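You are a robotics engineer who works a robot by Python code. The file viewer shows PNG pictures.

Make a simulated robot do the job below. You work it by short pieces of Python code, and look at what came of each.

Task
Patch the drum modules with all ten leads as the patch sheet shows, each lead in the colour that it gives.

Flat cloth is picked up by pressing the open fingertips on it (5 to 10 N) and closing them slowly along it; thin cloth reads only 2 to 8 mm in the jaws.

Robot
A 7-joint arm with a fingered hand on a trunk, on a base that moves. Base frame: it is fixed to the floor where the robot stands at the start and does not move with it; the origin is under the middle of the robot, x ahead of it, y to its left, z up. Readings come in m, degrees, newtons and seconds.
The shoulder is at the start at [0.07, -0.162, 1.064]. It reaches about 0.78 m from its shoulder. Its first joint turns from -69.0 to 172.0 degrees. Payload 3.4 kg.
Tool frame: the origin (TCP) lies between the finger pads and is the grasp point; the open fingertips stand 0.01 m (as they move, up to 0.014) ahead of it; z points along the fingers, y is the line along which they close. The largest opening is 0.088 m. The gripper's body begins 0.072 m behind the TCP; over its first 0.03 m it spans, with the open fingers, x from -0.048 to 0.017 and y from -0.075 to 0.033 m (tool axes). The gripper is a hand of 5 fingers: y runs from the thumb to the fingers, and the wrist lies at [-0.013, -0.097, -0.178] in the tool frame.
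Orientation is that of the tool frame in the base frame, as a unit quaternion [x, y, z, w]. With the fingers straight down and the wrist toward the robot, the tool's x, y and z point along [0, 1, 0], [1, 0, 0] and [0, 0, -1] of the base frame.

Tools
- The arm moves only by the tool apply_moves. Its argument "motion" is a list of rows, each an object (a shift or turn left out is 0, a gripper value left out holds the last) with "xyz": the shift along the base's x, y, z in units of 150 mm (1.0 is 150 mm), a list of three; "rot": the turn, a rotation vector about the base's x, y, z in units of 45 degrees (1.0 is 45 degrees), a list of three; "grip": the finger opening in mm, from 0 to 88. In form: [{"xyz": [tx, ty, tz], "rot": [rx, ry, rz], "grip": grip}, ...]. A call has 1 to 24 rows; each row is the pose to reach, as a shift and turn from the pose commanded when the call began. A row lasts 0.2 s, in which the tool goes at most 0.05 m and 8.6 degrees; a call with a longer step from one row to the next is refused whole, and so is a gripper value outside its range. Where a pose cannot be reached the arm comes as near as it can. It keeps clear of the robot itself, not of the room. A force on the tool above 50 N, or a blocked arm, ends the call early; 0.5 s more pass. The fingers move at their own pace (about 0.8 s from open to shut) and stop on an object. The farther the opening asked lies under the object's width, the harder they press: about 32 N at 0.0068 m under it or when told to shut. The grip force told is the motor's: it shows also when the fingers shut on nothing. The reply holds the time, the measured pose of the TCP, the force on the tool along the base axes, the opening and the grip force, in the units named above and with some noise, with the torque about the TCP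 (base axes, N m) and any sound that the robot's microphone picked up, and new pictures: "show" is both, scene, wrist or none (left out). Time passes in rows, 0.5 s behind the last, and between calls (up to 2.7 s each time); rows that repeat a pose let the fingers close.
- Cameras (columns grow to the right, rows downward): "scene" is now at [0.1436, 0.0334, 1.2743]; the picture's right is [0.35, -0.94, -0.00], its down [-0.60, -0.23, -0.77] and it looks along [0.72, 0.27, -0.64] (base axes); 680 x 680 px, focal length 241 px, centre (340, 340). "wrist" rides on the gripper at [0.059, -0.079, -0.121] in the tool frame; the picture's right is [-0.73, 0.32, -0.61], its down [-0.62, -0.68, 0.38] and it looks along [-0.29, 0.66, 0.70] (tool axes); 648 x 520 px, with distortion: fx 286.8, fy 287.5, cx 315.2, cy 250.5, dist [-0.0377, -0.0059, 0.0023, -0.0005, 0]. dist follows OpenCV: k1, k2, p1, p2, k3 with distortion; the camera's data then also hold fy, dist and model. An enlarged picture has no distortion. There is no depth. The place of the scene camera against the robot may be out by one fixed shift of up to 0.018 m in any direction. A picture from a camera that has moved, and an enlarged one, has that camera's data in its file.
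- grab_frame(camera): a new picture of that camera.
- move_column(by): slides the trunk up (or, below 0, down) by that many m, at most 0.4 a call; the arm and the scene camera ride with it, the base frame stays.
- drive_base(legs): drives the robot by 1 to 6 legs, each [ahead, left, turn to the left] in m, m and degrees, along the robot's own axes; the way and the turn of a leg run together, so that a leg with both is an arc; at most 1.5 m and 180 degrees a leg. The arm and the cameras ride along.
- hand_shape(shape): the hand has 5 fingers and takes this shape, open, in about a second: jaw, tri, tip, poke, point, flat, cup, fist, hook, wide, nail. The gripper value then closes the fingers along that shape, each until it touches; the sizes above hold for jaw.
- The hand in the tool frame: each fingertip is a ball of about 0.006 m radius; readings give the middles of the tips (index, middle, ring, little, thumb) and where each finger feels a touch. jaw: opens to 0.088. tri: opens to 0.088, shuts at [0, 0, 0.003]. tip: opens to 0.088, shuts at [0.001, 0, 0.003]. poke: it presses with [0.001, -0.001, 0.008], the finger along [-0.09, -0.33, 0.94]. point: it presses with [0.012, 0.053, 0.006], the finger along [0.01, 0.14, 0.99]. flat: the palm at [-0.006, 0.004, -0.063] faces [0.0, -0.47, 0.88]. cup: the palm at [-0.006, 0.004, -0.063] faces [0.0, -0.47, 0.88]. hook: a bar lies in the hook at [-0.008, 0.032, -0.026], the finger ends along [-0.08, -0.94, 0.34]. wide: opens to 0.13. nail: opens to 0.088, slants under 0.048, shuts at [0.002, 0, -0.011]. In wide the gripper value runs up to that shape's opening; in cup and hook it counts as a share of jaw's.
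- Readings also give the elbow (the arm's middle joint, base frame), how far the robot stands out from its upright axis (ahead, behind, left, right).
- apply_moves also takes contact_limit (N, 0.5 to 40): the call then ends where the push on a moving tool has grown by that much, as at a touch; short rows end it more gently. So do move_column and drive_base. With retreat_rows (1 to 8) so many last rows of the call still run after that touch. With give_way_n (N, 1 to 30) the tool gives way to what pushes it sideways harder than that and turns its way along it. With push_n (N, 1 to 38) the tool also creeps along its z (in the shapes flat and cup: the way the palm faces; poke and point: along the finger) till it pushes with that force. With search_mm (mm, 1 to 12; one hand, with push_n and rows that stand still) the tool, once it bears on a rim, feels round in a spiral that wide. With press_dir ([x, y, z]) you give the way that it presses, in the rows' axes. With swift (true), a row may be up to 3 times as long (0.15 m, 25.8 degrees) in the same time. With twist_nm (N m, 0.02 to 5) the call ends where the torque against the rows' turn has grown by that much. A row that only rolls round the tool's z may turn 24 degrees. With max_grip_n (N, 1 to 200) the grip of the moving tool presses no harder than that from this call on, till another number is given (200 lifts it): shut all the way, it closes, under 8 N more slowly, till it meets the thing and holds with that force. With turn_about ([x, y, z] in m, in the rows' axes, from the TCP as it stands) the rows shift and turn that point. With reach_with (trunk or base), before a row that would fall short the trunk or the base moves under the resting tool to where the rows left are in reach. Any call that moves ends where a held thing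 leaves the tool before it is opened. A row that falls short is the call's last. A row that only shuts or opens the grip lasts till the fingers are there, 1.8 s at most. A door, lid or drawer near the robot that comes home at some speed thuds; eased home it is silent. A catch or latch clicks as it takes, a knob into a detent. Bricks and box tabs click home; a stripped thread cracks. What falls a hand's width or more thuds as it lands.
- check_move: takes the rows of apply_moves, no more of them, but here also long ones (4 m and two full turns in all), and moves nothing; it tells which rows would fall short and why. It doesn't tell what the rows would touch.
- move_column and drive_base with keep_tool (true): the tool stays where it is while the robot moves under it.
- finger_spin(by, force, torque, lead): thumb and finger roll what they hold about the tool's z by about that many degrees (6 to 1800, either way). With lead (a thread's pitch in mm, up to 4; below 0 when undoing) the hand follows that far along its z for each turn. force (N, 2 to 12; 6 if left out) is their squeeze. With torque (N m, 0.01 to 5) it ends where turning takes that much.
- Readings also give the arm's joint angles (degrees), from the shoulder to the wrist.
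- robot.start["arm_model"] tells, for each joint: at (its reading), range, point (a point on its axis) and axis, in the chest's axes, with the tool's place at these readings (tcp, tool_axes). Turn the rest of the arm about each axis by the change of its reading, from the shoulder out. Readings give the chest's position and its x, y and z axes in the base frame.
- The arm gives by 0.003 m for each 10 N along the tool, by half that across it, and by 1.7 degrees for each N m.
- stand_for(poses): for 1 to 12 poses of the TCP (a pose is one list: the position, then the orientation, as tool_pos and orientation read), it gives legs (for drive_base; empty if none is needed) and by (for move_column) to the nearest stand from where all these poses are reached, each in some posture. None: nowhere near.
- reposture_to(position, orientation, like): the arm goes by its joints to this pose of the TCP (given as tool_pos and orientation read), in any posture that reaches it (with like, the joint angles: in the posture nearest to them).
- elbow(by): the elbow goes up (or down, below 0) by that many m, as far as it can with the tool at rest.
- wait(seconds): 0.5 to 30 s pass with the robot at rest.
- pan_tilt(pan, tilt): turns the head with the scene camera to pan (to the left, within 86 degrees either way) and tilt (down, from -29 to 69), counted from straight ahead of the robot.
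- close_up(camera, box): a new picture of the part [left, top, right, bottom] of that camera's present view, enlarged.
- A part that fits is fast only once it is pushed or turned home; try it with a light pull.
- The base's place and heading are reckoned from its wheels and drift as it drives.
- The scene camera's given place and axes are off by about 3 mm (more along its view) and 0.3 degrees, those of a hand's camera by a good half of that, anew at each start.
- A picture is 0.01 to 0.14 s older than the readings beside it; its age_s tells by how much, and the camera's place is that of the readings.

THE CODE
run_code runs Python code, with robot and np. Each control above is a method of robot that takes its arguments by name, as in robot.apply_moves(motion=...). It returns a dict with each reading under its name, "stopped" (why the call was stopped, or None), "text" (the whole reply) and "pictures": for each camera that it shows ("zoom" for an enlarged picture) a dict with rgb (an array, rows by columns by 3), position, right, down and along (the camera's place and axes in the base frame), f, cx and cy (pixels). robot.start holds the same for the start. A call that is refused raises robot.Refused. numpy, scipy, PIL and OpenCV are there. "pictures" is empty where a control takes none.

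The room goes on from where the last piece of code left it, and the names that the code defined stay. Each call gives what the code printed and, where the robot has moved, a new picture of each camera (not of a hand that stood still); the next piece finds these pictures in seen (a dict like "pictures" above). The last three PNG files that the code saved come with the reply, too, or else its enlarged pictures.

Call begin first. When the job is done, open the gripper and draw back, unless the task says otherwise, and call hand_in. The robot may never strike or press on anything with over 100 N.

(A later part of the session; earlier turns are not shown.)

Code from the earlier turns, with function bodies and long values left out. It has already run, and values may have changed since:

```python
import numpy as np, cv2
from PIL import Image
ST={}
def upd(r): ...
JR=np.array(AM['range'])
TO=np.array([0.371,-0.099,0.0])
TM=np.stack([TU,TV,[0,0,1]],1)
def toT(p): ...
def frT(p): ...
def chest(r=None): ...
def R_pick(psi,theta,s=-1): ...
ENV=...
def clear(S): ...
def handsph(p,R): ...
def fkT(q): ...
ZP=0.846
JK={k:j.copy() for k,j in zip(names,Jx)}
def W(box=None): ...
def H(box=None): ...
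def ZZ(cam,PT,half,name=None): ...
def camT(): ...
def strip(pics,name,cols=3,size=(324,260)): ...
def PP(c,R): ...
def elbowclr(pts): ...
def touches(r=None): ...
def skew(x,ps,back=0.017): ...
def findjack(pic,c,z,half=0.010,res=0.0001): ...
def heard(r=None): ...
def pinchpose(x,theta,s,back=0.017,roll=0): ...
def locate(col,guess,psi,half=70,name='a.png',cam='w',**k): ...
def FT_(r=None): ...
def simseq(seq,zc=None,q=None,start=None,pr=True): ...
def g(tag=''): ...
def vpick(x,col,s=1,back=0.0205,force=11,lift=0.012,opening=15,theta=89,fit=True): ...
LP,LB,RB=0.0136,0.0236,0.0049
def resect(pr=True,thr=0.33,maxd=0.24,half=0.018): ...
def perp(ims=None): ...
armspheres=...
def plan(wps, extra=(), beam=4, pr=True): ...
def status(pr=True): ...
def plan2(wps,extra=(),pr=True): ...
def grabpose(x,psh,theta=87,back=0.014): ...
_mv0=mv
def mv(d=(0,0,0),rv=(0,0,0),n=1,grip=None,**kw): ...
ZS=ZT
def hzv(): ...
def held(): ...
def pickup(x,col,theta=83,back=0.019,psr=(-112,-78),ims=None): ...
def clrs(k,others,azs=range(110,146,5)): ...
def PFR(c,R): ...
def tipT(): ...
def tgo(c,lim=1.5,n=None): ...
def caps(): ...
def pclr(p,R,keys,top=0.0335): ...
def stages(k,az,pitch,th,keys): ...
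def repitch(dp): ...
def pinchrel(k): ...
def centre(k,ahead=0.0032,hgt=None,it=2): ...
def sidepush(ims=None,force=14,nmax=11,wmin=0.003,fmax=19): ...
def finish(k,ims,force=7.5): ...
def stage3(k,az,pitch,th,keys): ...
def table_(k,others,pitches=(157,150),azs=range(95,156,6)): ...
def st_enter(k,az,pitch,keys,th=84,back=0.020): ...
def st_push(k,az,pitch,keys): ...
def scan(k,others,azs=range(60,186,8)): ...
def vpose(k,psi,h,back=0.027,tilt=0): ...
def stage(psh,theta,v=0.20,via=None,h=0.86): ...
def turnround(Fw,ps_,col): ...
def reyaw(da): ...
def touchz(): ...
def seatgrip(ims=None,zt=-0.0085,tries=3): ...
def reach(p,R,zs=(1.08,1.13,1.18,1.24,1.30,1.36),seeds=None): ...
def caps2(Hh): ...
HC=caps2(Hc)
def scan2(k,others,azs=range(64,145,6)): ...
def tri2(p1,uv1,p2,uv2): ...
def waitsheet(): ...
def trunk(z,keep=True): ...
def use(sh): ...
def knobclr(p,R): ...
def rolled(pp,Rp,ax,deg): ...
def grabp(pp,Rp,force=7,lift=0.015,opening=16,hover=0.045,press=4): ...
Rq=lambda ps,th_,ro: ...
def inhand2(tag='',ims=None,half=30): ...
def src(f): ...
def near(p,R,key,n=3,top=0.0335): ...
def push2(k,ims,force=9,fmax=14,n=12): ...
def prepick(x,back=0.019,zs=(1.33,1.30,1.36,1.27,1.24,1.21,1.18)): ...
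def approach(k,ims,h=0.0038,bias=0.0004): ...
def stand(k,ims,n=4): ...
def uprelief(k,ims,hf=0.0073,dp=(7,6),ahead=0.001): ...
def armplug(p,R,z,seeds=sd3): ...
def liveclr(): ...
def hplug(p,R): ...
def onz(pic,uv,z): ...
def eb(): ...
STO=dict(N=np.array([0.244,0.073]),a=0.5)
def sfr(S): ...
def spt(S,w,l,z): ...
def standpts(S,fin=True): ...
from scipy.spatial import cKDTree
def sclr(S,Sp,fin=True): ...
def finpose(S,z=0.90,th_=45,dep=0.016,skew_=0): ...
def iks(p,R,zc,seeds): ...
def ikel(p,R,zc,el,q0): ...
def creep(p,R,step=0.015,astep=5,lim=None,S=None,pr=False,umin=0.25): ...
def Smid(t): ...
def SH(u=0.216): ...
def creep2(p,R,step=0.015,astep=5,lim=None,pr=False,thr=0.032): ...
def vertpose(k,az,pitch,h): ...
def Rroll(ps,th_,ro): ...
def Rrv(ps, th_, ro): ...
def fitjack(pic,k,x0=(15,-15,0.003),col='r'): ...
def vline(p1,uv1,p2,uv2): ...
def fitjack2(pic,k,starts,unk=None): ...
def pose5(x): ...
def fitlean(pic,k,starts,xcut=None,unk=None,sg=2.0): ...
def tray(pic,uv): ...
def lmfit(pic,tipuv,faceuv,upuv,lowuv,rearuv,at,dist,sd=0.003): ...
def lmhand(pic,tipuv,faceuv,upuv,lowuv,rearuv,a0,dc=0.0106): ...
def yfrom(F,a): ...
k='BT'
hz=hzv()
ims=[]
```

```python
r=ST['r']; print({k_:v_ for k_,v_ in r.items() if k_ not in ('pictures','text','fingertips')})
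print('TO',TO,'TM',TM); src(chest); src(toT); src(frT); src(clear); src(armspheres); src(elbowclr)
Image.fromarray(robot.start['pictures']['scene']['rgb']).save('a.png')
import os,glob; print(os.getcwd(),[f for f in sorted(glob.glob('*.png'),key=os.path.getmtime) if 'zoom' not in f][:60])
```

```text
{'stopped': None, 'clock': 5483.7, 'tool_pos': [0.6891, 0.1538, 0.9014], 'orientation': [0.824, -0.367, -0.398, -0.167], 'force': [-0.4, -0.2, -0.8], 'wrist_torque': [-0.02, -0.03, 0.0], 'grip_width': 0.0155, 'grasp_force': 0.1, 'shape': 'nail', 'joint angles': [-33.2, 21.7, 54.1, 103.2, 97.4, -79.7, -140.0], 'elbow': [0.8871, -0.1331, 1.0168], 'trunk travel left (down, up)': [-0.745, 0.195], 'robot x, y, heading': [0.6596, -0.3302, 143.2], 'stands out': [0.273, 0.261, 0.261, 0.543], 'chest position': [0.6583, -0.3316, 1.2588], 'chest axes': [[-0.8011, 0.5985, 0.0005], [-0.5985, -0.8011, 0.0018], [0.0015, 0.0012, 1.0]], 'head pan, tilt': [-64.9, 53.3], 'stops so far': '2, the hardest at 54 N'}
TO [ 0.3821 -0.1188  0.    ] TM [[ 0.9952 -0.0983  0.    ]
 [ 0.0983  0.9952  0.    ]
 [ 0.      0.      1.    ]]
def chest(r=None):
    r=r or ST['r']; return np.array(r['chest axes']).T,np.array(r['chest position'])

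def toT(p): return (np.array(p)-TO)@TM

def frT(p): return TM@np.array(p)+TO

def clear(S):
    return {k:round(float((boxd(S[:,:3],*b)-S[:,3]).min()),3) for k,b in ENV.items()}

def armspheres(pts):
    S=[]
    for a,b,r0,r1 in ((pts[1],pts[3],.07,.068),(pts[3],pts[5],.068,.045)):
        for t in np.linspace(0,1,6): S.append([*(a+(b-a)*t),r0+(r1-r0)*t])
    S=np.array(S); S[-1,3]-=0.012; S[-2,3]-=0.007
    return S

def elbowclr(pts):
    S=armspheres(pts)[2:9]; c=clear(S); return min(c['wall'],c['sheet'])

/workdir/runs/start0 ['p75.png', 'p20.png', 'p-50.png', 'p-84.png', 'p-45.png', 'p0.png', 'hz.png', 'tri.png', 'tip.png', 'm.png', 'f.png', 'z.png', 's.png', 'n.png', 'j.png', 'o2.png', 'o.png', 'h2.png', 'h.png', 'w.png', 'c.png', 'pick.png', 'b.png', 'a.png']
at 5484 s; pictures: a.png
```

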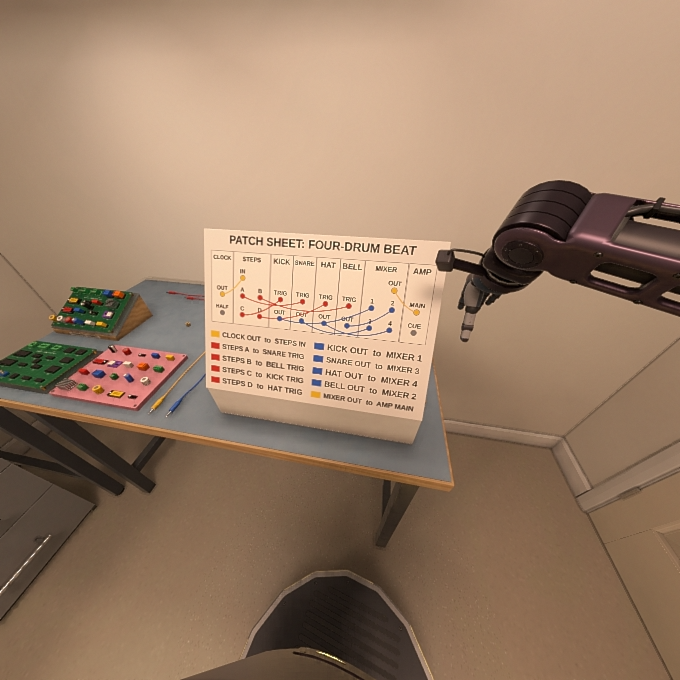

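```python
p0=robot.start['pictures']['scene']
for uv in [(552,450),(583,512),(450,432),(620,572),(660,640)]: print(uv,onz(p0,uv,0.0).round(3))
print('base T',toT([0.6596,-0.3302,0]),'heading T',143.2-5.64); print(ENV)
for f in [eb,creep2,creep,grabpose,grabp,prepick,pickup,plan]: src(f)
```

```text
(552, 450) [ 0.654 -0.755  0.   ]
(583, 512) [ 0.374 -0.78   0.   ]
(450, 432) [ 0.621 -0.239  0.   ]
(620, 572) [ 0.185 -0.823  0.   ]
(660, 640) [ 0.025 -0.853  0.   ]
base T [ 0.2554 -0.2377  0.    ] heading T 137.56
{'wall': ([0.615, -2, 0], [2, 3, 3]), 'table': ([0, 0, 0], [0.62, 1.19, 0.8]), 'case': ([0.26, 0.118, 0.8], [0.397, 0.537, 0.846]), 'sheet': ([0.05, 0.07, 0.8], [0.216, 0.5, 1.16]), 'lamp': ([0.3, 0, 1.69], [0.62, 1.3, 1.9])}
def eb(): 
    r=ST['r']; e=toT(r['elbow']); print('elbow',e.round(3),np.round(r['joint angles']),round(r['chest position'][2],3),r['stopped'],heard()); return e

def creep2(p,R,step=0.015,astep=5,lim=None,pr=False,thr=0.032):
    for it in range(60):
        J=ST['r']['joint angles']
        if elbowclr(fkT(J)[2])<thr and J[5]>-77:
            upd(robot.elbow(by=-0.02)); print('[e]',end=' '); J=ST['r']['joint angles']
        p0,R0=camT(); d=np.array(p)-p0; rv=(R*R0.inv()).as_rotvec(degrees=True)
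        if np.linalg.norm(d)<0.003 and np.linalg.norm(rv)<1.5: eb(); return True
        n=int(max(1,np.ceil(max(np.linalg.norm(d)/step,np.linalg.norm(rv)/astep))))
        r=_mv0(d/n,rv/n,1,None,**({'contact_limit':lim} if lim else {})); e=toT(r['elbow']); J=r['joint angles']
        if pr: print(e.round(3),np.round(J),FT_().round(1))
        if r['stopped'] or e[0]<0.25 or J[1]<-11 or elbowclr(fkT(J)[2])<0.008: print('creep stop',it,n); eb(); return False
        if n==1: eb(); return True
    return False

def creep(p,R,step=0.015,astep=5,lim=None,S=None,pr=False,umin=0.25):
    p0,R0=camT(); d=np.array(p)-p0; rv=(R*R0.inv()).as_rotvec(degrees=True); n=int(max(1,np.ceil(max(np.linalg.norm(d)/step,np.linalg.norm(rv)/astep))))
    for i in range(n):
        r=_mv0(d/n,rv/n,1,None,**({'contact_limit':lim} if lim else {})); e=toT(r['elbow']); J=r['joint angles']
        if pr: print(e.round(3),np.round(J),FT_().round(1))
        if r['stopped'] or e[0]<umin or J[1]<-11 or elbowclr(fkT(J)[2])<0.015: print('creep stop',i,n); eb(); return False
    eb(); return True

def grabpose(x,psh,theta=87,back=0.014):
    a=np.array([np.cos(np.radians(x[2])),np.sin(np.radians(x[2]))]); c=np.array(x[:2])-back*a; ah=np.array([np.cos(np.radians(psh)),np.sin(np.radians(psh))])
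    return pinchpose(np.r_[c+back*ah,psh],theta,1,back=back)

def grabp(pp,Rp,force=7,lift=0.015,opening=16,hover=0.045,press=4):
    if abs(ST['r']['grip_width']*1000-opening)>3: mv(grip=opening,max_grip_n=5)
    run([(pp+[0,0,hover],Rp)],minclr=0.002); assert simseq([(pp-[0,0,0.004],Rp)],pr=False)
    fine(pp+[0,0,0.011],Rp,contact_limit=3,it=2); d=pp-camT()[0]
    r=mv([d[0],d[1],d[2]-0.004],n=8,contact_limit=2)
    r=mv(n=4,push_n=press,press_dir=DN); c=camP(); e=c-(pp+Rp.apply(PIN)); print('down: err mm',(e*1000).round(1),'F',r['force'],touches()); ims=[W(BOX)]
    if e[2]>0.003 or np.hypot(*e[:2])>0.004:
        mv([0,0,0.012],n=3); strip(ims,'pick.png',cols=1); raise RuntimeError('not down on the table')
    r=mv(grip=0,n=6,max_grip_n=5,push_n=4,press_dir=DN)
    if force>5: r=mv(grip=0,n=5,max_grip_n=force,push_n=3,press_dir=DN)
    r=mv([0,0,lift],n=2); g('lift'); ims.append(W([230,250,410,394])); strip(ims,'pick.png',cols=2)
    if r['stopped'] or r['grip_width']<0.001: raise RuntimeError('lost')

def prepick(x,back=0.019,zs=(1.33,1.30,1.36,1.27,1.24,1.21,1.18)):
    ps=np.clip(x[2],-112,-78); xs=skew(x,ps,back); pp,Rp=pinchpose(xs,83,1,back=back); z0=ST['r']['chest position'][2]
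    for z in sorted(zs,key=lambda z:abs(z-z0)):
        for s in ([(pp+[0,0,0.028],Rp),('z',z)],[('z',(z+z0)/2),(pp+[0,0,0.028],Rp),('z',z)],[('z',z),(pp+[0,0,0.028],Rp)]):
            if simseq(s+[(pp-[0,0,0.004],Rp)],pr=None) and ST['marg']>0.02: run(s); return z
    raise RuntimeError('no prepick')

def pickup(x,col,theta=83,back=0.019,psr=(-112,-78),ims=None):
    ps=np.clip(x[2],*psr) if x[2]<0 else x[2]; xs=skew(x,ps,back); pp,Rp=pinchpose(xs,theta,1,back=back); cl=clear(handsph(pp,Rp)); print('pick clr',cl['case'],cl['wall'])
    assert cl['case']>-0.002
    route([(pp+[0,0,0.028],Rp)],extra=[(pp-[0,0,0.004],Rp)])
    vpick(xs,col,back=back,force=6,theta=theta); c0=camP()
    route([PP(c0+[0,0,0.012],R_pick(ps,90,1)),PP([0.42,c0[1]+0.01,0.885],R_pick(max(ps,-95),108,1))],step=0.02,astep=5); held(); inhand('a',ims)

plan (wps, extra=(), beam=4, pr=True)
at 5484 s; pictures: none, as the robot has not moved
```

```python
r=upd(robot.move_column(by=0.13)); eb(); status()
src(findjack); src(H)
hb=H(); Image.fromarray(hb['rgb']).save('a.png')
def headjacks(keys=('HALF','CUE','MAIN','MO')):
    out={}
    for k_ in keys:
        if k_ not in JK: print('no',k_); continue
        z=ZZ('h',[*JK[k_],ZP],20); o=findjack(z,JK[k_],ZP,half=0.02); p_=onz(z,o[1],ZP); out[k_]=(o[0],p_[:2]-JK[k_]); print(k_,round(o[0],2),((p_[:2]-JK[k_])*1000).round(1))
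    return out
print(list(JK)); HJ0=headjacks()
```

```text
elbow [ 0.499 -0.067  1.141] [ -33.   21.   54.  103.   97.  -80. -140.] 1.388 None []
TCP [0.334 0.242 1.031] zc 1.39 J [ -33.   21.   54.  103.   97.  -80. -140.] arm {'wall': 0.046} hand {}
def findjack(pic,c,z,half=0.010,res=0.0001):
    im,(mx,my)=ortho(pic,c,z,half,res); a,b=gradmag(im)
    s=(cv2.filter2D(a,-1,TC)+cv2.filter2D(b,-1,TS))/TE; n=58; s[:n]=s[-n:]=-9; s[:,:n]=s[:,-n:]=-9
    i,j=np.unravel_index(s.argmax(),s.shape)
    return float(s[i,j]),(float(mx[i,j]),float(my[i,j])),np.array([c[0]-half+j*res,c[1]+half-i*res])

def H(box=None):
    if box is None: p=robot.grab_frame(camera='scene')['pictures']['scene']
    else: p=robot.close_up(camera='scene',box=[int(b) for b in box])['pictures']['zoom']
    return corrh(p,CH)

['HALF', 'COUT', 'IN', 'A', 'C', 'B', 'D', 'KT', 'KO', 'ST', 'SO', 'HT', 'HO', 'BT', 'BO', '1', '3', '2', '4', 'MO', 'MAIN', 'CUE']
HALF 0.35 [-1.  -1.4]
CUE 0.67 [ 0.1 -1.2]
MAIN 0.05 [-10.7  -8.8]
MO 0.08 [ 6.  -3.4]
at 5486 s; pictures: scene, wrist, a.png
```

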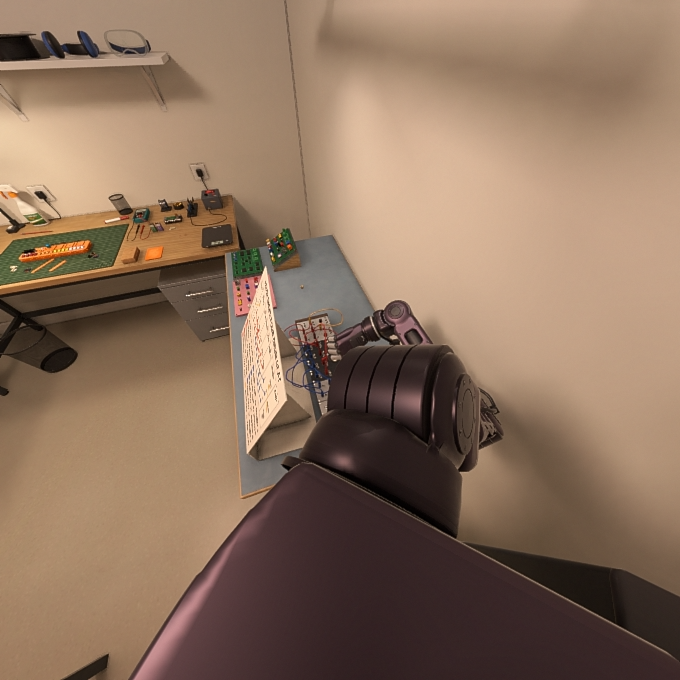

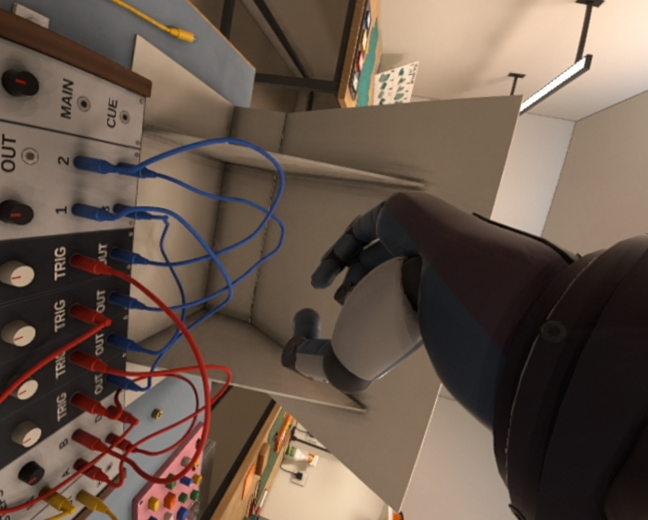

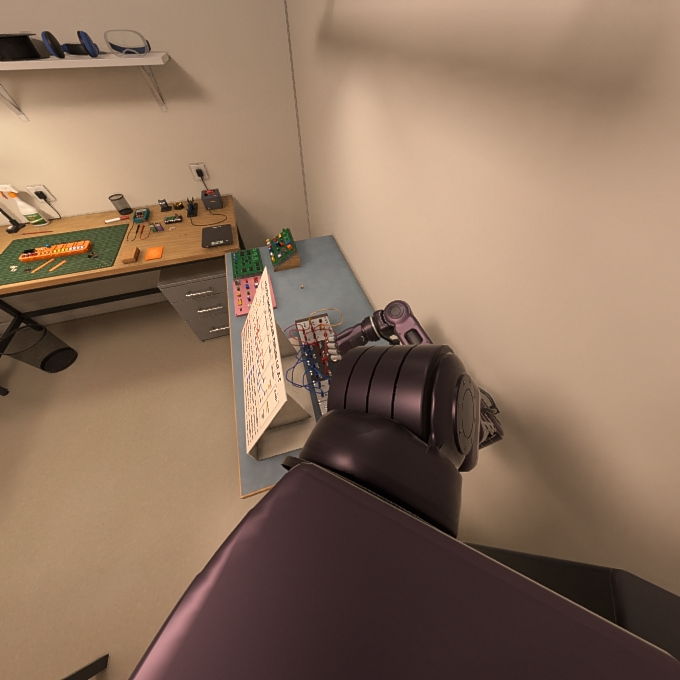

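```python
q,n=resect(True,maxd=0.3)
h=np.radians(ST['r']['robot x, y, heading'][2]); dB=TM@np.array([0,-0.16,0]); leg=[float(dB[:2]@[np.cos(h),np.sin(h)]),float(dB[:2]@[-np.sin(h),np.cos(h)]),0]; print(leg)
r=upd(robot.drive_base(legs=[leg],contact_limit=8)); print(r['stopped'],r['robot x, y, heading'],toT([*r['robot x, y, heading'][:2],0]),heard()); eb(); status()
HJ1=headjacks(); q,n=resect(True,maxd=0.3)
```

```text
resect ['MO', 'MAIN', 'CUE'] shift [ 0.8  0.  -0.6] [-0.   -0.14 -0.04] res 0.3
[-0.1079716389692985, 0.11807677662556453, 0]
None [0.668, -0.4964, 143.2] [ 0.2474 -0.4039  0.    ] []
elbow [ 0.501 -0.229  1.142] [ -33.   21.   55.  103.   97.  -80. -140.] 1.389 None []
TCP [0.332 0.078 1.032] zc 1.39 J [ -33.   21.   55.  103.   97.  -80. -140.] arm {'wall': 0.048} hand {}
HALF 0.3 [-2.5 -4.4]
CUE 0.91 [-1.1 -3.7]
MAIN 0.94 [-1.  -3.6]
MO 0.22 [ 1.1 -0.9]
resect ['MAIN'] shift [ 1.7  0.5 -0.5] [ 0.03 -0.29 -0.17] res 0.3
at 5490 s; pictures: scene, wrist, 10969_zoom.png, 10971_zoom.png, 10973_zoom.png
```

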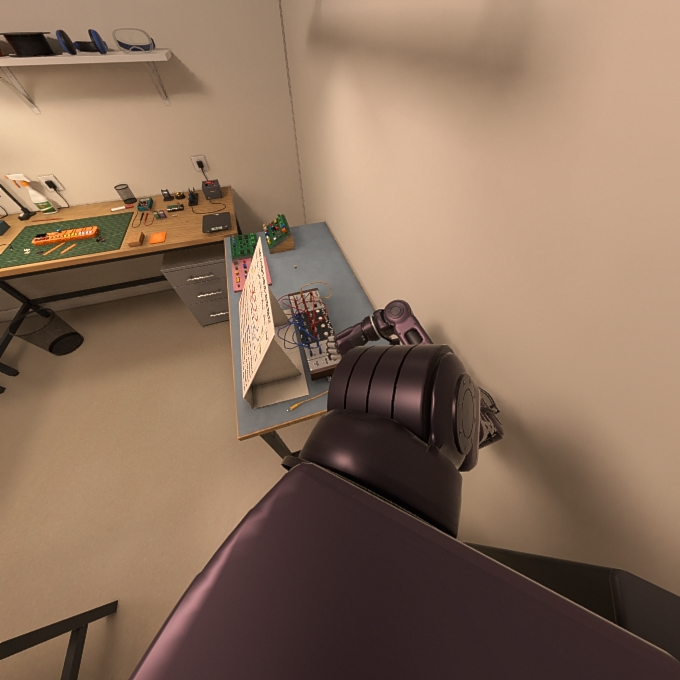

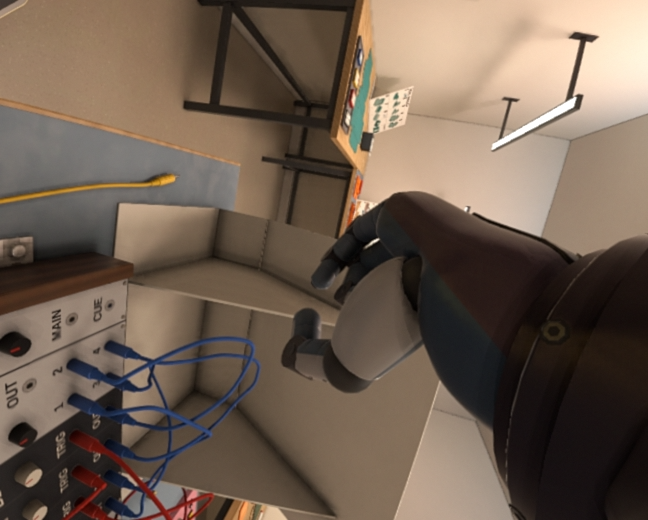

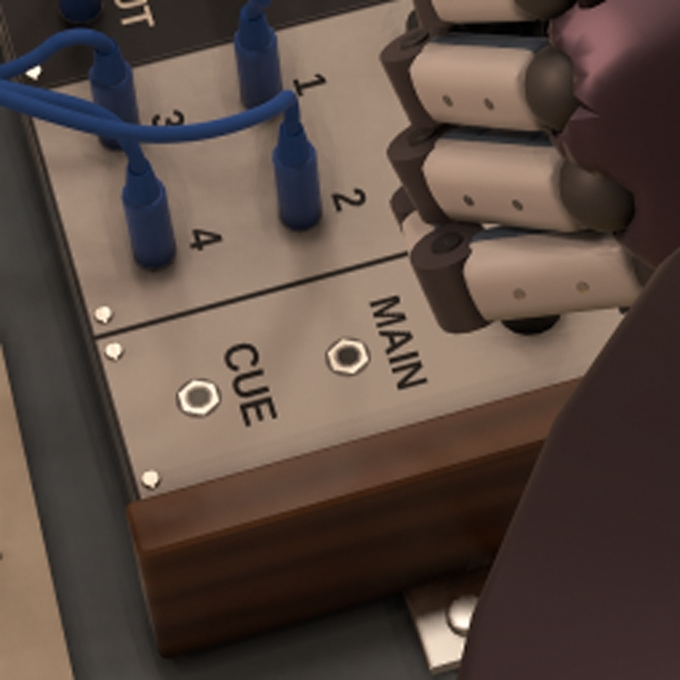

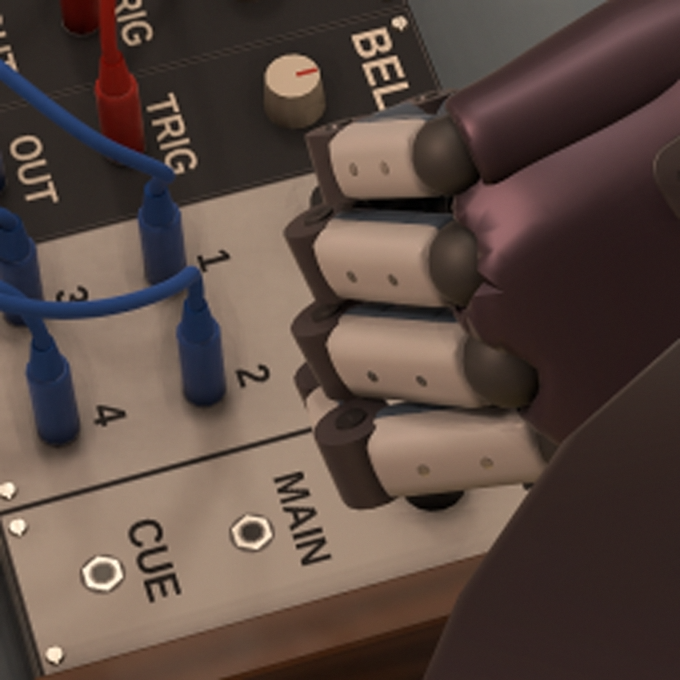

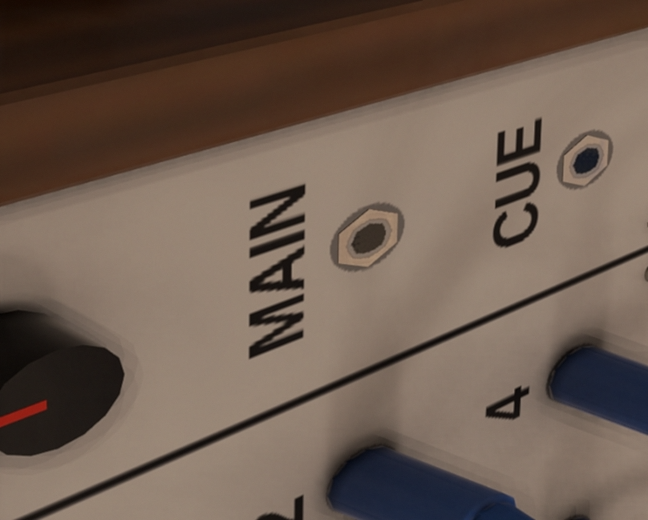

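```python
TO=TO+TM@np.array([-0.0012,-0.002,0]); q,n=resect(True,maxd=0.3); HJ1=headjacks(('CUE','MAIN'))
b=ZZ('h',[0.24,0.05,0.80],40,'b.png')
a=ZZ('w',[0.19,0.04,0.805],60,'a.png')
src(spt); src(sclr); print(STO)
```

```text
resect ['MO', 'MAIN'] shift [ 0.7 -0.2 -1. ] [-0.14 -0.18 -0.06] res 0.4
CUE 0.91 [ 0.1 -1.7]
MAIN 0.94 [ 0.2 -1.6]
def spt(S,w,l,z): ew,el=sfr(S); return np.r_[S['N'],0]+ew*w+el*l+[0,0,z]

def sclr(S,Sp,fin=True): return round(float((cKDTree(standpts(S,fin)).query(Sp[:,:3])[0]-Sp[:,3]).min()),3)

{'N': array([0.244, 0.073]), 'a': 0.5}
at 5490 s; pictures: b.png, a.png
```

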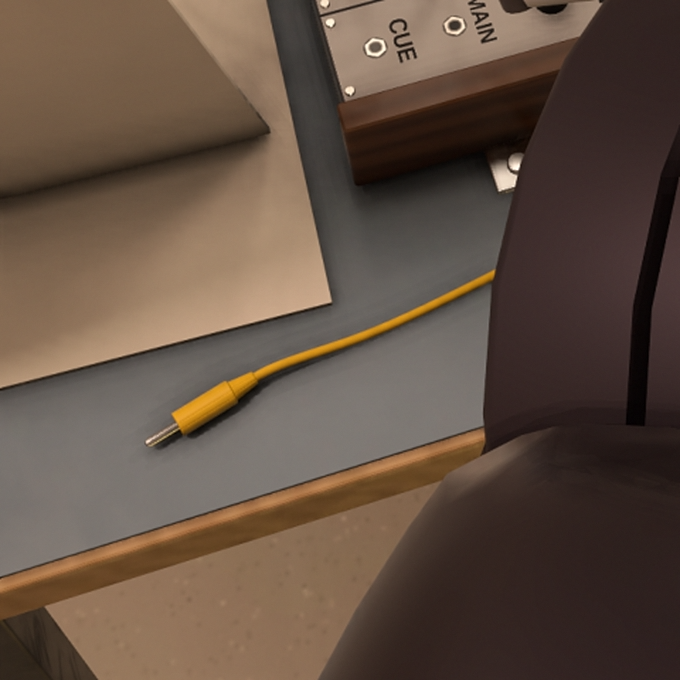

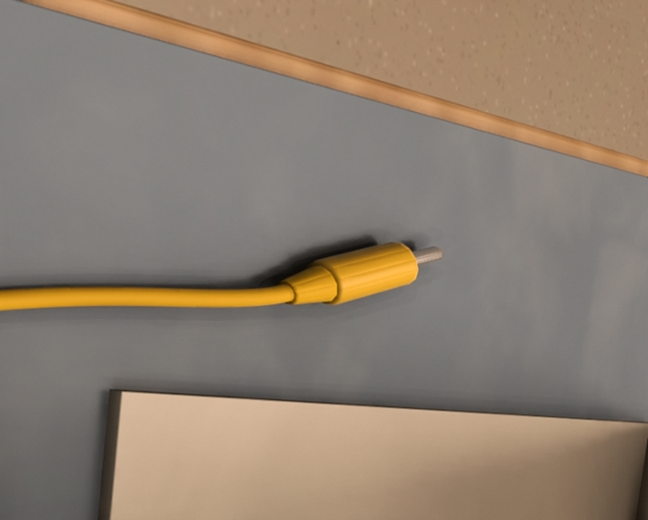

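```python
f_=onz(b,(180,425),ZS+RB); e_=onz(b,(255,377),ZS+RB); ps=np.degrees(np.arctan2(*(f_-e_)[[1,0]]))%360; print(f_,e_,ps,'stand corner',onz(b,(331,303),ZS+0.002),onz(b,(0,388),ZS+0.002),onz(a,(121,391),ZS+0.002))
x,q_=locate('y',f_[:2],ps,half=55,name='b.png')
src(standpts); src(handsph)
for ph in (190,197,205):
    for t2 in (83,90):
        pp,Rp=pinchpose(skew(x,ph,back=0.0195),t2,1,back=0.0195); Sp=handsph(pp,Rp)
        print(ph,t2,'stand',sclr(STO,Sp[Sp[:,2]>0.80]),{k_:v_ for k_,v_ in clear(Sp).items() if v_<0.05},reach(pp,Rp,zs=(1.24,1.3,1.36,1.42),seeds=[[-5,20,60,70,30,-60,-30]]))
```

```text
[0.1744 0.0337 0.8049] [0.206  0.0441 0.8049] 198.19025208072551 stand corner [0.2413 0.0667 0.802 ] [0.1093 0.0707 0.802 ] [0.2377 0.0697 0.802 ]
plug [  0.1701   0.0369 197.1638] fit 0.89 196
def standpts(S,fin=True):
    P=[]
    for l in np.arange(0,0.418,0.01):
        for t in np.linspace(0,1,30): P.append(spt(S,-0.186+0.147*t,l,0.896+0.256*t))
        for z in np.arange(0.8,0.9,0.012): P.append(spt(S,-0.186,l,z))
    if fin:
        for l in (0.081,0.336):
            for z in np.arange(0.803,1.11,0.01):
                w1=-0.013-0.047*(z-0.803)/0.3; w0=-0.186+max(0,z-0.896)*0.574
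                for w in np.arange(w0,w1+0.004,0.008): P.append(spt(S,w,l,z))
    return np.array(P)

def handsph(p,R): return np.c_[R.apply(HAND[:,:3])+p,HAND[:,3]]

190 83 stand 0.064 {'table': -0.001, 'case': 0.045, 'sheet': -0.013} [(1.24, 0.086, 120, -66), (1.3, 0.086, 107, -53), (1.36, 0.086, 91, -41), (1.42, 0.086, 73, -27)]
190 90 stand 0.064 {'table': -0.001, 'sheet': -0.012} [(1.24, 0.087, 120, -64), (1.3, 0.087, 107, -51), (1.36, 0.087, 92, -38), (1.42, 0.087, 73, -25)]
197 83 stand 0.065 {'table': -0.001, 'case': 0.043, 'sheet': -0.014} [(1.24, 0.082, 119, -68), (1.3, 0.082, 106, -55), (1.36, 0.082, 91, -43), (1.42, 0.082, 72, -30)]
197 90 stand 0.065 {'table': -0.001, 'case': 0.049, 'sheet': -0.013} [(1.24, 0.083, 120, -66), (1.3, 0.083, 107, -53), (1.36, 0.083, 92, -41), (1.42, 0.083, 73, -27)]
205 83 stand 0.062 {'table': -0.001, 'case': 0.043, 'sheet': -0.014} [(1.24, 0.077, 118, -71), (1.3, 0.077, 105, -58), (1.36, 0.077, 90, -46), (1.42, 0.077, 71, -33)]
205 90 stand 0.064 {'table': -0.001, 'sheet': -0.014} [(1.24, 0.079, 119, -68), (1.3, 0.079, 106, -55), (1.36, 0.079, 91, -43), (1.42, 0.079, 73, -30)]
at 5490 s; pictures: b.png
```

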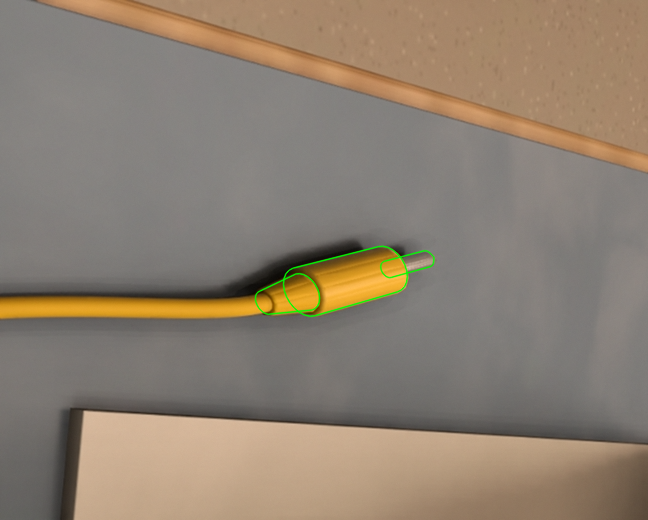

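```python
for v in (0.09,0.16,0.22):
    for ph in (70,85,100):
        p_,R_=PP([0.456,v,0.806],R_pick(ph,90,1)); cl=clear(handsph(p_,R_))
        print(v,ph,cl['case'],cl['wall'],reach(p_,R_,zs=(1.2,1.26,1.32,1.38),seeds=[[-5,30,60,70,30,-55,70],[-10,30,50,70,60,-40,50]]))
for v in (0.34,0.38,0.41):
    p_,R_=PP([0.49,v,0.806],R_pick(185,92,1)); print('tail',v,reach(p_,R_,zs=(1.06,1.1,1.15),seeds=[[9,51,50,45,44,-62,-26]]))
scan2('MO',[],azs=range(112,151,6)); scan2('MAIN',['MO'],azs=range(100,140,6)); scan2('MAIN',[],azs=range(100,140,6)); scan2('MO',['MAIN'],azs=range(112,151,6))
print(robot.start['arm_model'][-1] if isinstance(robot.start['arm_model'],list) else JR)
```

```text
0.09 70 0.026 0.113 [(1.2, 0.027, 99, -80), (1.26, 0.045, 88, -80), (1.32, 0.064, 73, -80), (1.38, 0.086, 53, -79)]
0.09 85 0.027 0.112 [(1.2, 0.049, 105, -80), (1.26, 0.069, 94, -80), (1.32, 0.089, 80, -80), (1.38, 0.098, 61, -77)]
0.09 100 0.031 0.112 [(1.2, 0.076, 110, -80), (1.26, 0.101, 99, -80), (1.32, 0.107, 85, -78), (1.38, 0.107, 68, -71)]
0.16 70 0.02 0.113 [(1.2, -0.0, 79, -80), (1.26, 0.023, 67, -80), (1.32, 0.053, 49, -80)]
0.16 85 0.02 0.112 [(1.2, 0.02, 87, -80), (1.26, 0.047, 75, -80), (1.32, 0.074, 59, -80), (1.38, 0.082, 30, -68)]
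0.16 100 0.019 0.112 [(1.2, 0.035, 94, -80), (1.26, 0.075, 82, -80), (1.32, 0.094, 67, -80), (1.38, 0.094, 45, -65)]
0.22 70 0.02 0.113 [(1.2, -0.005, 57, -81), (1.26, 0.033, 39, -80)]
0.22 85 0.02 0.112 [(1.2, 0.013, 68, -80), (1.26, 0.049, 53, -80), (1.32, 0.072, 24, -72)]
0.22 100 0.019 0.112 [(1.2, 0.039, 76, -80), (1.26, 0.076, 63, -80), (1.32, 0.094, 44, -72)]
tail 0.34 [(1.06, 0.047, 58, -71), (1.1, 0.074, 54, -65), (1.15, 0.075, 45, -57)]
tail 0.38 [(1.06, 0.072, 33, -62), (1.1, 0.075, 23, -54)]
tail 0.41 []
MO []
  e20 157 112:2=2 118:2=4 124:2=6 130:2=8 136:2=10 142:2=11 148:2=12
  e28 157 112:2=3 118:2=5 124:2=6 130:2=7 136:2=9 142:2=10 148:2=10
  push150 112:2=9 118:2=12 124:2=14 130:2=17 136:2=19 142:2=20 148:2=21
  push135 112:2=6 118:2=8 124:2=11 130:2=13 136:2=15 142:2=18 148:2=20
MAIN ['MO']
  e20 157 100:2=23 106:2=22 112:MO=21 118:MO=19 124:MO=17 130:MO=16 136:MO=16
  e28 157 100:2=21 106:2=20 112:MO=20 118:MO=18 124:MO=17 130:MO=17 136:2=15
  push150 100:2=33 106:MO=31 112:MO=29 118:MO=26 124:MO=23 130:MO=21 136:MO=19
  push135 100:MO=33 106:MO=30 112:MO=28 118:MO=25 124:MO=23 130:MO=20 136:MO=19
MAIN []
  e20 157 100:2=23 106:2=22 112:2=22 118:2=21 124:2=20 130:2=18 136:2=16
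  e28 157 100:2=21 106:2=20 112:2=20 118:2=19 124:2=18 130:2=17 136:2=15
  push150 100:2=33 106:2=32 112:2=31 118:2=30 124:2=29 130:2=28 136:2=26
  push135 100:2=33 106:2=32 112:2=31 118:2=30 124:2=29 130:2=27 136:2=25
MO ['MAIN']
  e20 157 112:MAIN=-5 118:MAIN=-2 124:MAIN=1 130:MAIN=3 136:MAIN=6 142:MAIN=9 148:MAIN=12
  e28 157 112:MAIN=1 118:MAIN=3 124:MAIN=6 130:MAIN=7 136:2=9 142:2=10 148:2=10
  push150 112:MAIN=-5 118:MAIN=-2 124:MAIN=1 130:MAIN=6 136:MAIN=10 142:MAIN=14 148:MAIN=17
  push135 112:MAIN=-1 118:MAIN=-0 124:MAIN=2 130:MAIN=5 136:MAIN=9 142:MAIN=12 148:MAIN=16
[[ -66.  170.]
 [ -23.  147.]
 [-147.  147.]
 [   2.  144.]
 [-164.  164.]
 [ -81.   81.]
 [-172.  172.]]
at 5490 s; pictures: none, as the robot has not moved
```

```python
ENV0=dict(ENV)
ENV['sheet']=([0.05,0.068,0.93],[0.216,0.5,1.16]); ENV['fin']=([0.04,0.145,0.8],[0.235,0.5,1.0]); ENV['foot']=([0.04,0.068,0.8],[0.10,0.5,0.95])
xs=skew(x,197,back=0.0195); pp,Rp=pinchpose(xs,84,1,back=0.0195)
S_=np.c_[Rp.apply(HC[:,:3])+pp,HC[:,3]]; m=S_[:,1]+S_[:,3]*0.5>0.068; print('lowest over plate',((S_[m,2]-S_[m,3]).min()-ZS)*1000)
wps=[PP([0.35,0.06,0.99],R_pick(-85,125,1)),PP([0.33,0.04,0.94],R_pick(235,103,1)),PP([0.27,0.03,0.88],R_pick(200,88,1)),(pp+[0,-0.003,0.04],Rp)]
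s=plan2(wps,extra=[(pp,Rp)]); simseq(s+[(pp,Rp)])
```

```text
lowest over plate 5.9616532675779155
plan2 ['.', '.', '.', '.', '.', '.', '.', '.', '.'] margin 0.048 t 10.4
[0.341 0.074 1.007] [ -32.   14.   55.  108.   85.  -74. -124.] err 0.0000 arm {'wall': 0.05} hand {}
[0.349 0.068 0.982] [ -32.    9.   53.  113.   70.  -69. -107.] err 0.0000 arm {} hand {}
[0.343 0.06  0.965] [-29.   5.  52. 114.  61. -67. -92.] err 0.0000 arm {} hand {}
[0.338 0.052 0.947] [-25.   0.  52. 115.  50. -68. -78.] err 0.0000 arm {} hand {}
[0.332 0.044 0.93 ] [-20.  -4.  53. 115.  40. -70. -65.] err 0.0000 arm {} hand {}
[0.302 0.037 0.899] [-13. -13.  56. 112.  29. -64. -53.] err 0.0000 arm {} hand {}
[0.271 0.031 0.869] [ -5. -20.  60. 107.  20. -58. -41.] err 0.0000 arm {} hand {}
[0.23  0.036 0.852] [ -1. -22.  59. 101.  16. -53. -40.] err 0.0000 arm {} hand {'sheet': 0.012}
[0.189 0.04  0.835] [  2. -23.  56.  95.  12. -47. -35.] err 0.0000 arm {} hand {'sheet': 0.012}
[0.189 0.043 0.795] [  2. -19.  56.  83.  15. -39. -37.] err 0.0000 arm {} hand {'table': -0.001, 'sheet': 0.027}
at 5490 s; pictures: none, as the robot has not moved
```

```python
STP=cKDTree(standpts(STO))
def stclr(J=None):
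    S=armspheres(fkT(J or ST['r']['joint angles'])[2]); Hs=handsph(*camT()); f=lambda S:float((STP.query(S[:,:3])[0]-S[:,3]).min()); return round(f(S),3),round(f(Hs),3)
def creep3(p,R,step=0.018,astep=6,lim=None,j2min=8,thr=0.032,pr=False):
    for it in range(70):
        J=ST['r']['joint angles']; wc=clear(armspheres(fkT(J)[2])[2:9])['wall']
        if wc<thr and J[5]>-77: upd(robot.elbow(by=-0.02)); print('[e-]',end=' ')
        elif J[1]<j2min and wc>0.06: upd(robot.elbow(by=0.015)); print('[e+]',end=' ')
        p0,R0=camT(); d=np.array(p)-p0; rv=(R*R0.inv()).as_rotvec(degrees=True)
        if np.linalg.norm(d)<0.003 and np.linalg.norm(rv)<1.5: break
        n=int(max(1,np.ceil(max(np.linalg.norm(d)/step,np.linalg.norm(rv)/astep))))
        r=_mv0(d/n,rv/n,1,None,**({'contact_limit':lim} if lim else {})); J=r['joint angles']; sa,sh=stclr(); wc=clear(armspheres(fkT(J)[2]))['wall']
        if pr: print(toT(r['elbow']).round(3),np.round(J),FT_().round(1),sa,sh,wc)
        if r['stopped'] or sa<0.03 or sh<0.015 or J[1]<-11 or wc<0.008: print('creep stop',it,n,sa,sh,wc); eb(); return False
        if n==1: break
    eb(); print('stand',stclr()); return True
for w in wps[:3]:
    if not creep3(*w): break
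status()
```

```text
[e-] elbow [ 0.494 -0.275  1.141] [ -37.   14.   49.  113.   74.  -61. -104.] 1.387 None []
stand (0.232, 0.144)
elbow [ 0.485 -0.283  1.135] [-37.  12.  36. 116.  42. -51. -41.] 1.386 None []
stand (0.193, 0.121)
[e+] elbow [ 0.45  -0.278  1.116] [-31.  11.  20. 107.  11. -44.  17.] 1.388 None []
stand (0.169, 0.086)
TCP [0.272 0.031 0.869] zc 1.39 J [-31.  11.  20. 107.  11. -44.  17.] arm {} hand {}
at 5505 s; pictures: scene, wrist
```

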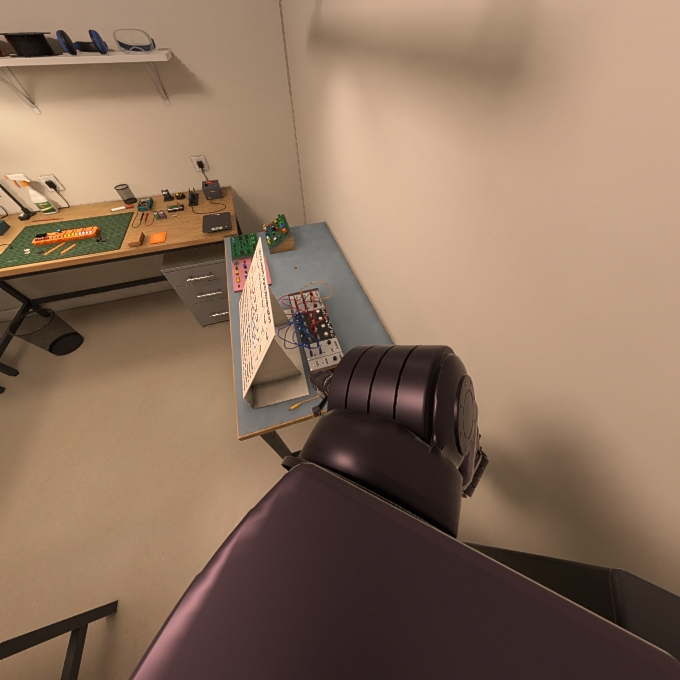

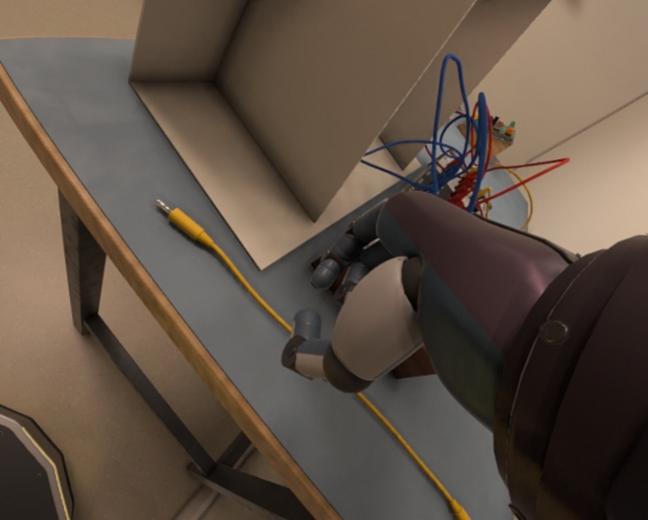

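```python
ok=creep3(pp+[0,-0.002,0.035],Rp,lim=4); status()
x,q_=locate('y',x[:2],x[2],name='b.png'); print(onz(seen['wrist'],(262,268),ZS+0.002))
a=ZZ('w',[0.20,0.06,0.802],110,'a.png')
```

```text
elbow [ 0.402 -0.239  1.092] [-19.  11.   8.  94.  -1. -40.  33.] 1.388 None []
stand (0.129, 0.067)
TCP [0.189 0.039 0.83 ] zc 1.39 J [-19.  11.   8.  94.  -1. -40.  33.] arm {} hand {}
plug [  0.1738   0.0346 197.4182] fit 0.38 190
[0.2404 0.0703 0.802 ]
at 5512 s; pictures: scene, wrist, b.png, a.png
```

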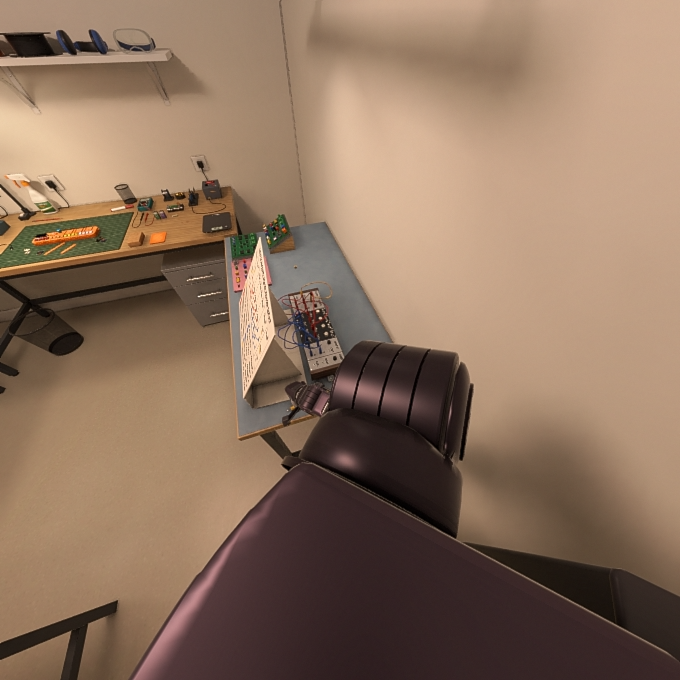

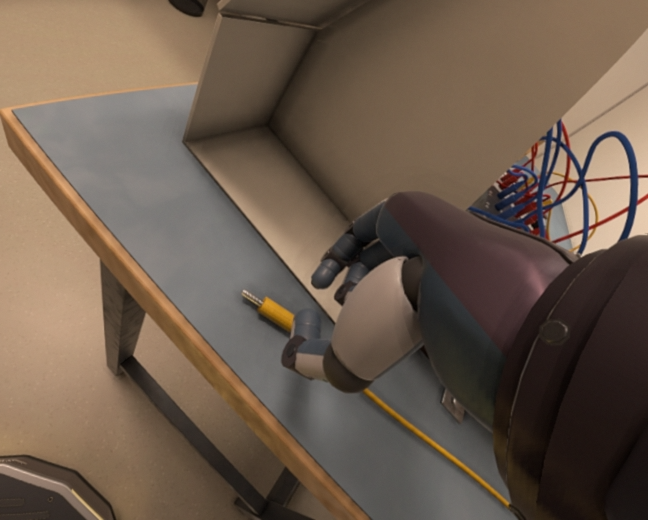

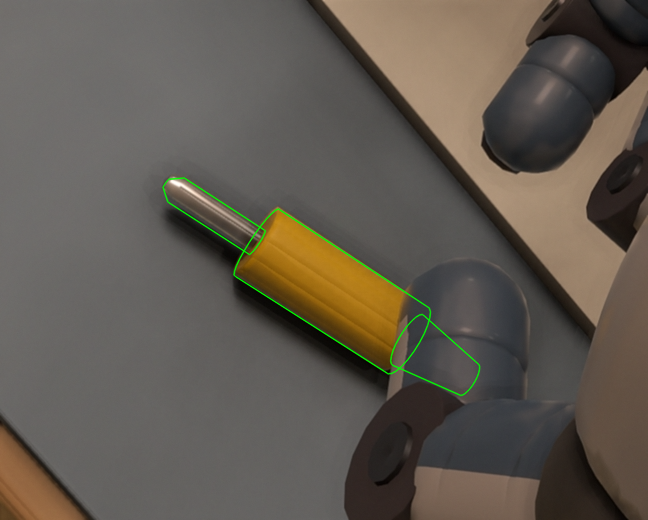

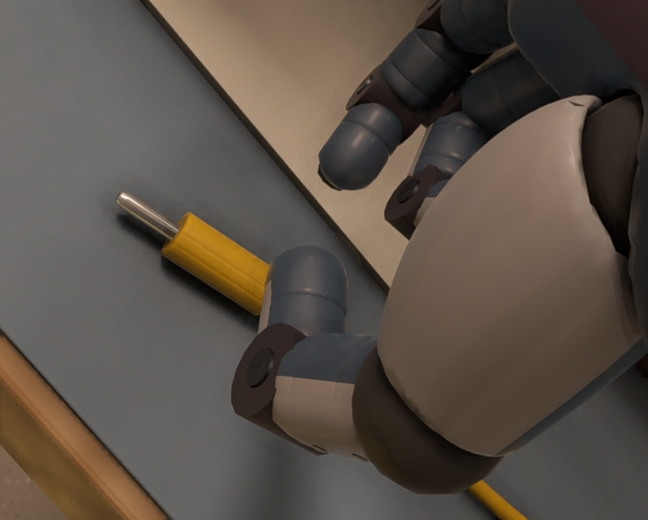

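```python
xs=skew(x,196,back=0.019)
vpick(xs,'y',back=0.019,force=6,theta=84); status(); eb(); print(stclr())
```

```text
TCP [0.194 0.041 0.821] zc 1.39 J [-19.  12.   7.  91.  -3. -39.  36.] arm {} hand {}
down: err mm [ 0.1 -0.4 -1.7] F [-0.9, -0.3, 1.8]
lift w 5.1 N 6.3 Fz -0.6 tips [ 2.9  6.3 -9.9] [  1.8  -9.9 -11.5] t [  3.3   3.5 -10.1] [  2.7  -6.2 -10.6]
in hand [-84.6  -3.1  19.7  -1.8  -1.1] off [-0.1  0.2  1.6] 180
TCP [0.191 0.04  0.805] zc 1.39 J [-18.  14.   4.  88.  -5. -37.  42.] arm {} hand {'table': 0.009}
elbow [ 0.405 -0.222  1.094] [-18.  14.   4.  88.  -5. -37.  42.] 1.388 None []
(0.136, 0.068)
at 5522 s; pictures: scene, wrist, pick.png
```

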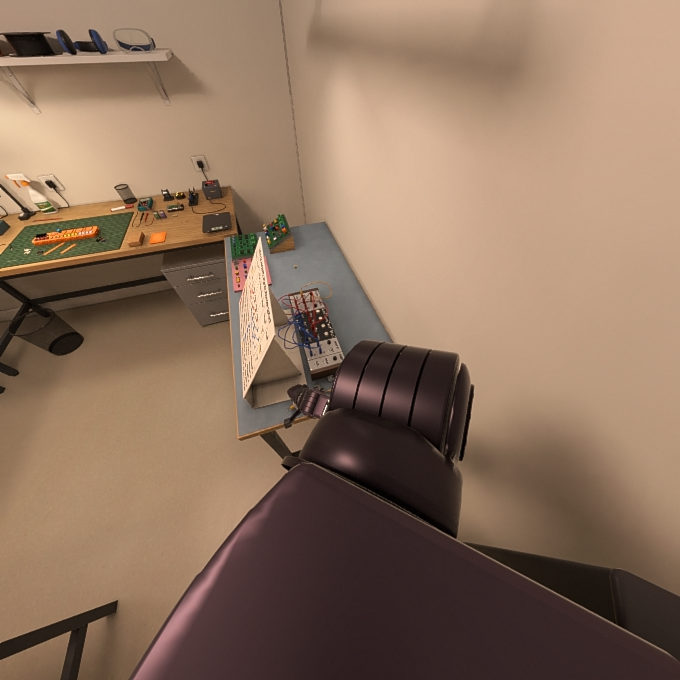

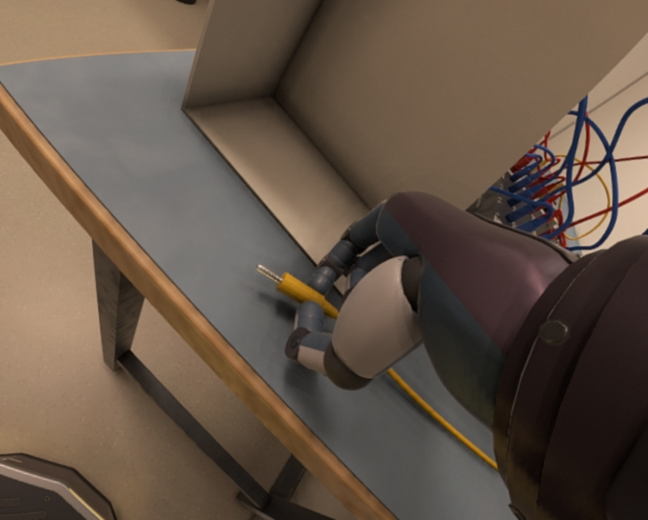

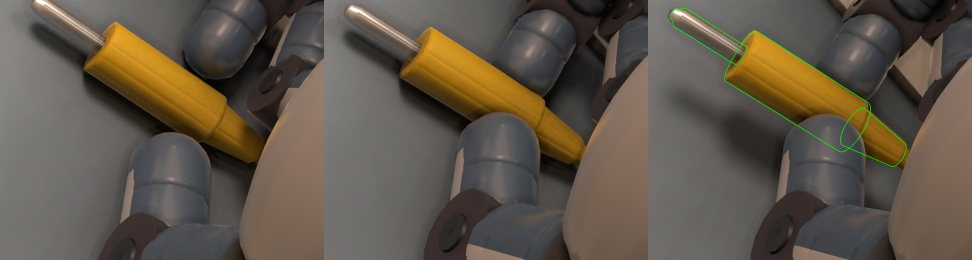

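```python
r=upd(robot.move_column(by=0.06)); g(''); eb()
for c,R_ in [((0.25,0.04,0.96),Rroll(198,85,10)),((0.32,0.06,1.04),Rroll(200,85,25)),((0.40,0.10,1.10),Rroll(202,85,35))]:
    ok=creep3(*PP(c,R_),lim=4,step=0.022); g('')
    if not ok: break
b=ZZ('h',[0.45,0.12,0.85],90,'b.png')
```

```text
w 5.1 N 5.4 Fz 0.2 tips [ 2.9  6.3 -9.9] [  1.8  -9.9 -11.5] t [  2.7   4.2 -10.4] [  1.7  -5.4 -10.6]
elbow [ 0.406 -0.223  1.151] [-18.  14.   4.  87.  -5. -36.  42.] 1.448 None []
elbow [ 0.479 -0.261  1.189] [-34.  17.  11. 109.  -4. -35.  41.] 1.448 None []
stand (0.153, 0.081)
 w 4.8 N 5.9 Fz -0.1 tips [  2.6   6.8 -11.6] [  3.4 -10.1 -11.3] t [  2.6   4.1 -10.7] [  2.7  -6.  -10.5]
[e-] elbow [ 0.511 -0.305  1.224] [-46.  13.  28. 117.  15. -17.  21.] 1.448 None []
stand (0.216, 0.116)
 w 4.8 N 5.9 Fz 0.2 tips [ 3.3  8.1 -9.7] [  1.2  -9.1 -12.6] t [  2.5   4.  -10.1] [  1.5  -5.9 -10.9]
[e-] [e-] [e-] [e-] elbow [ 0.506 -0.306  1.224] [-45.  11.  50. 110.  92. -22. -53.] 1.448 None []
stand (0.281, 0.181)
 w 4.8 N 5.8 Fz -0.3 tips [  2.9   7.6 -10.3] [  2.3  -9.7 -12.4] t [ 2.6  3.4 -9.9] [  2.2  -6.3 -10. ]
at 5549 s; pictures: scene, wrist, b.png
```

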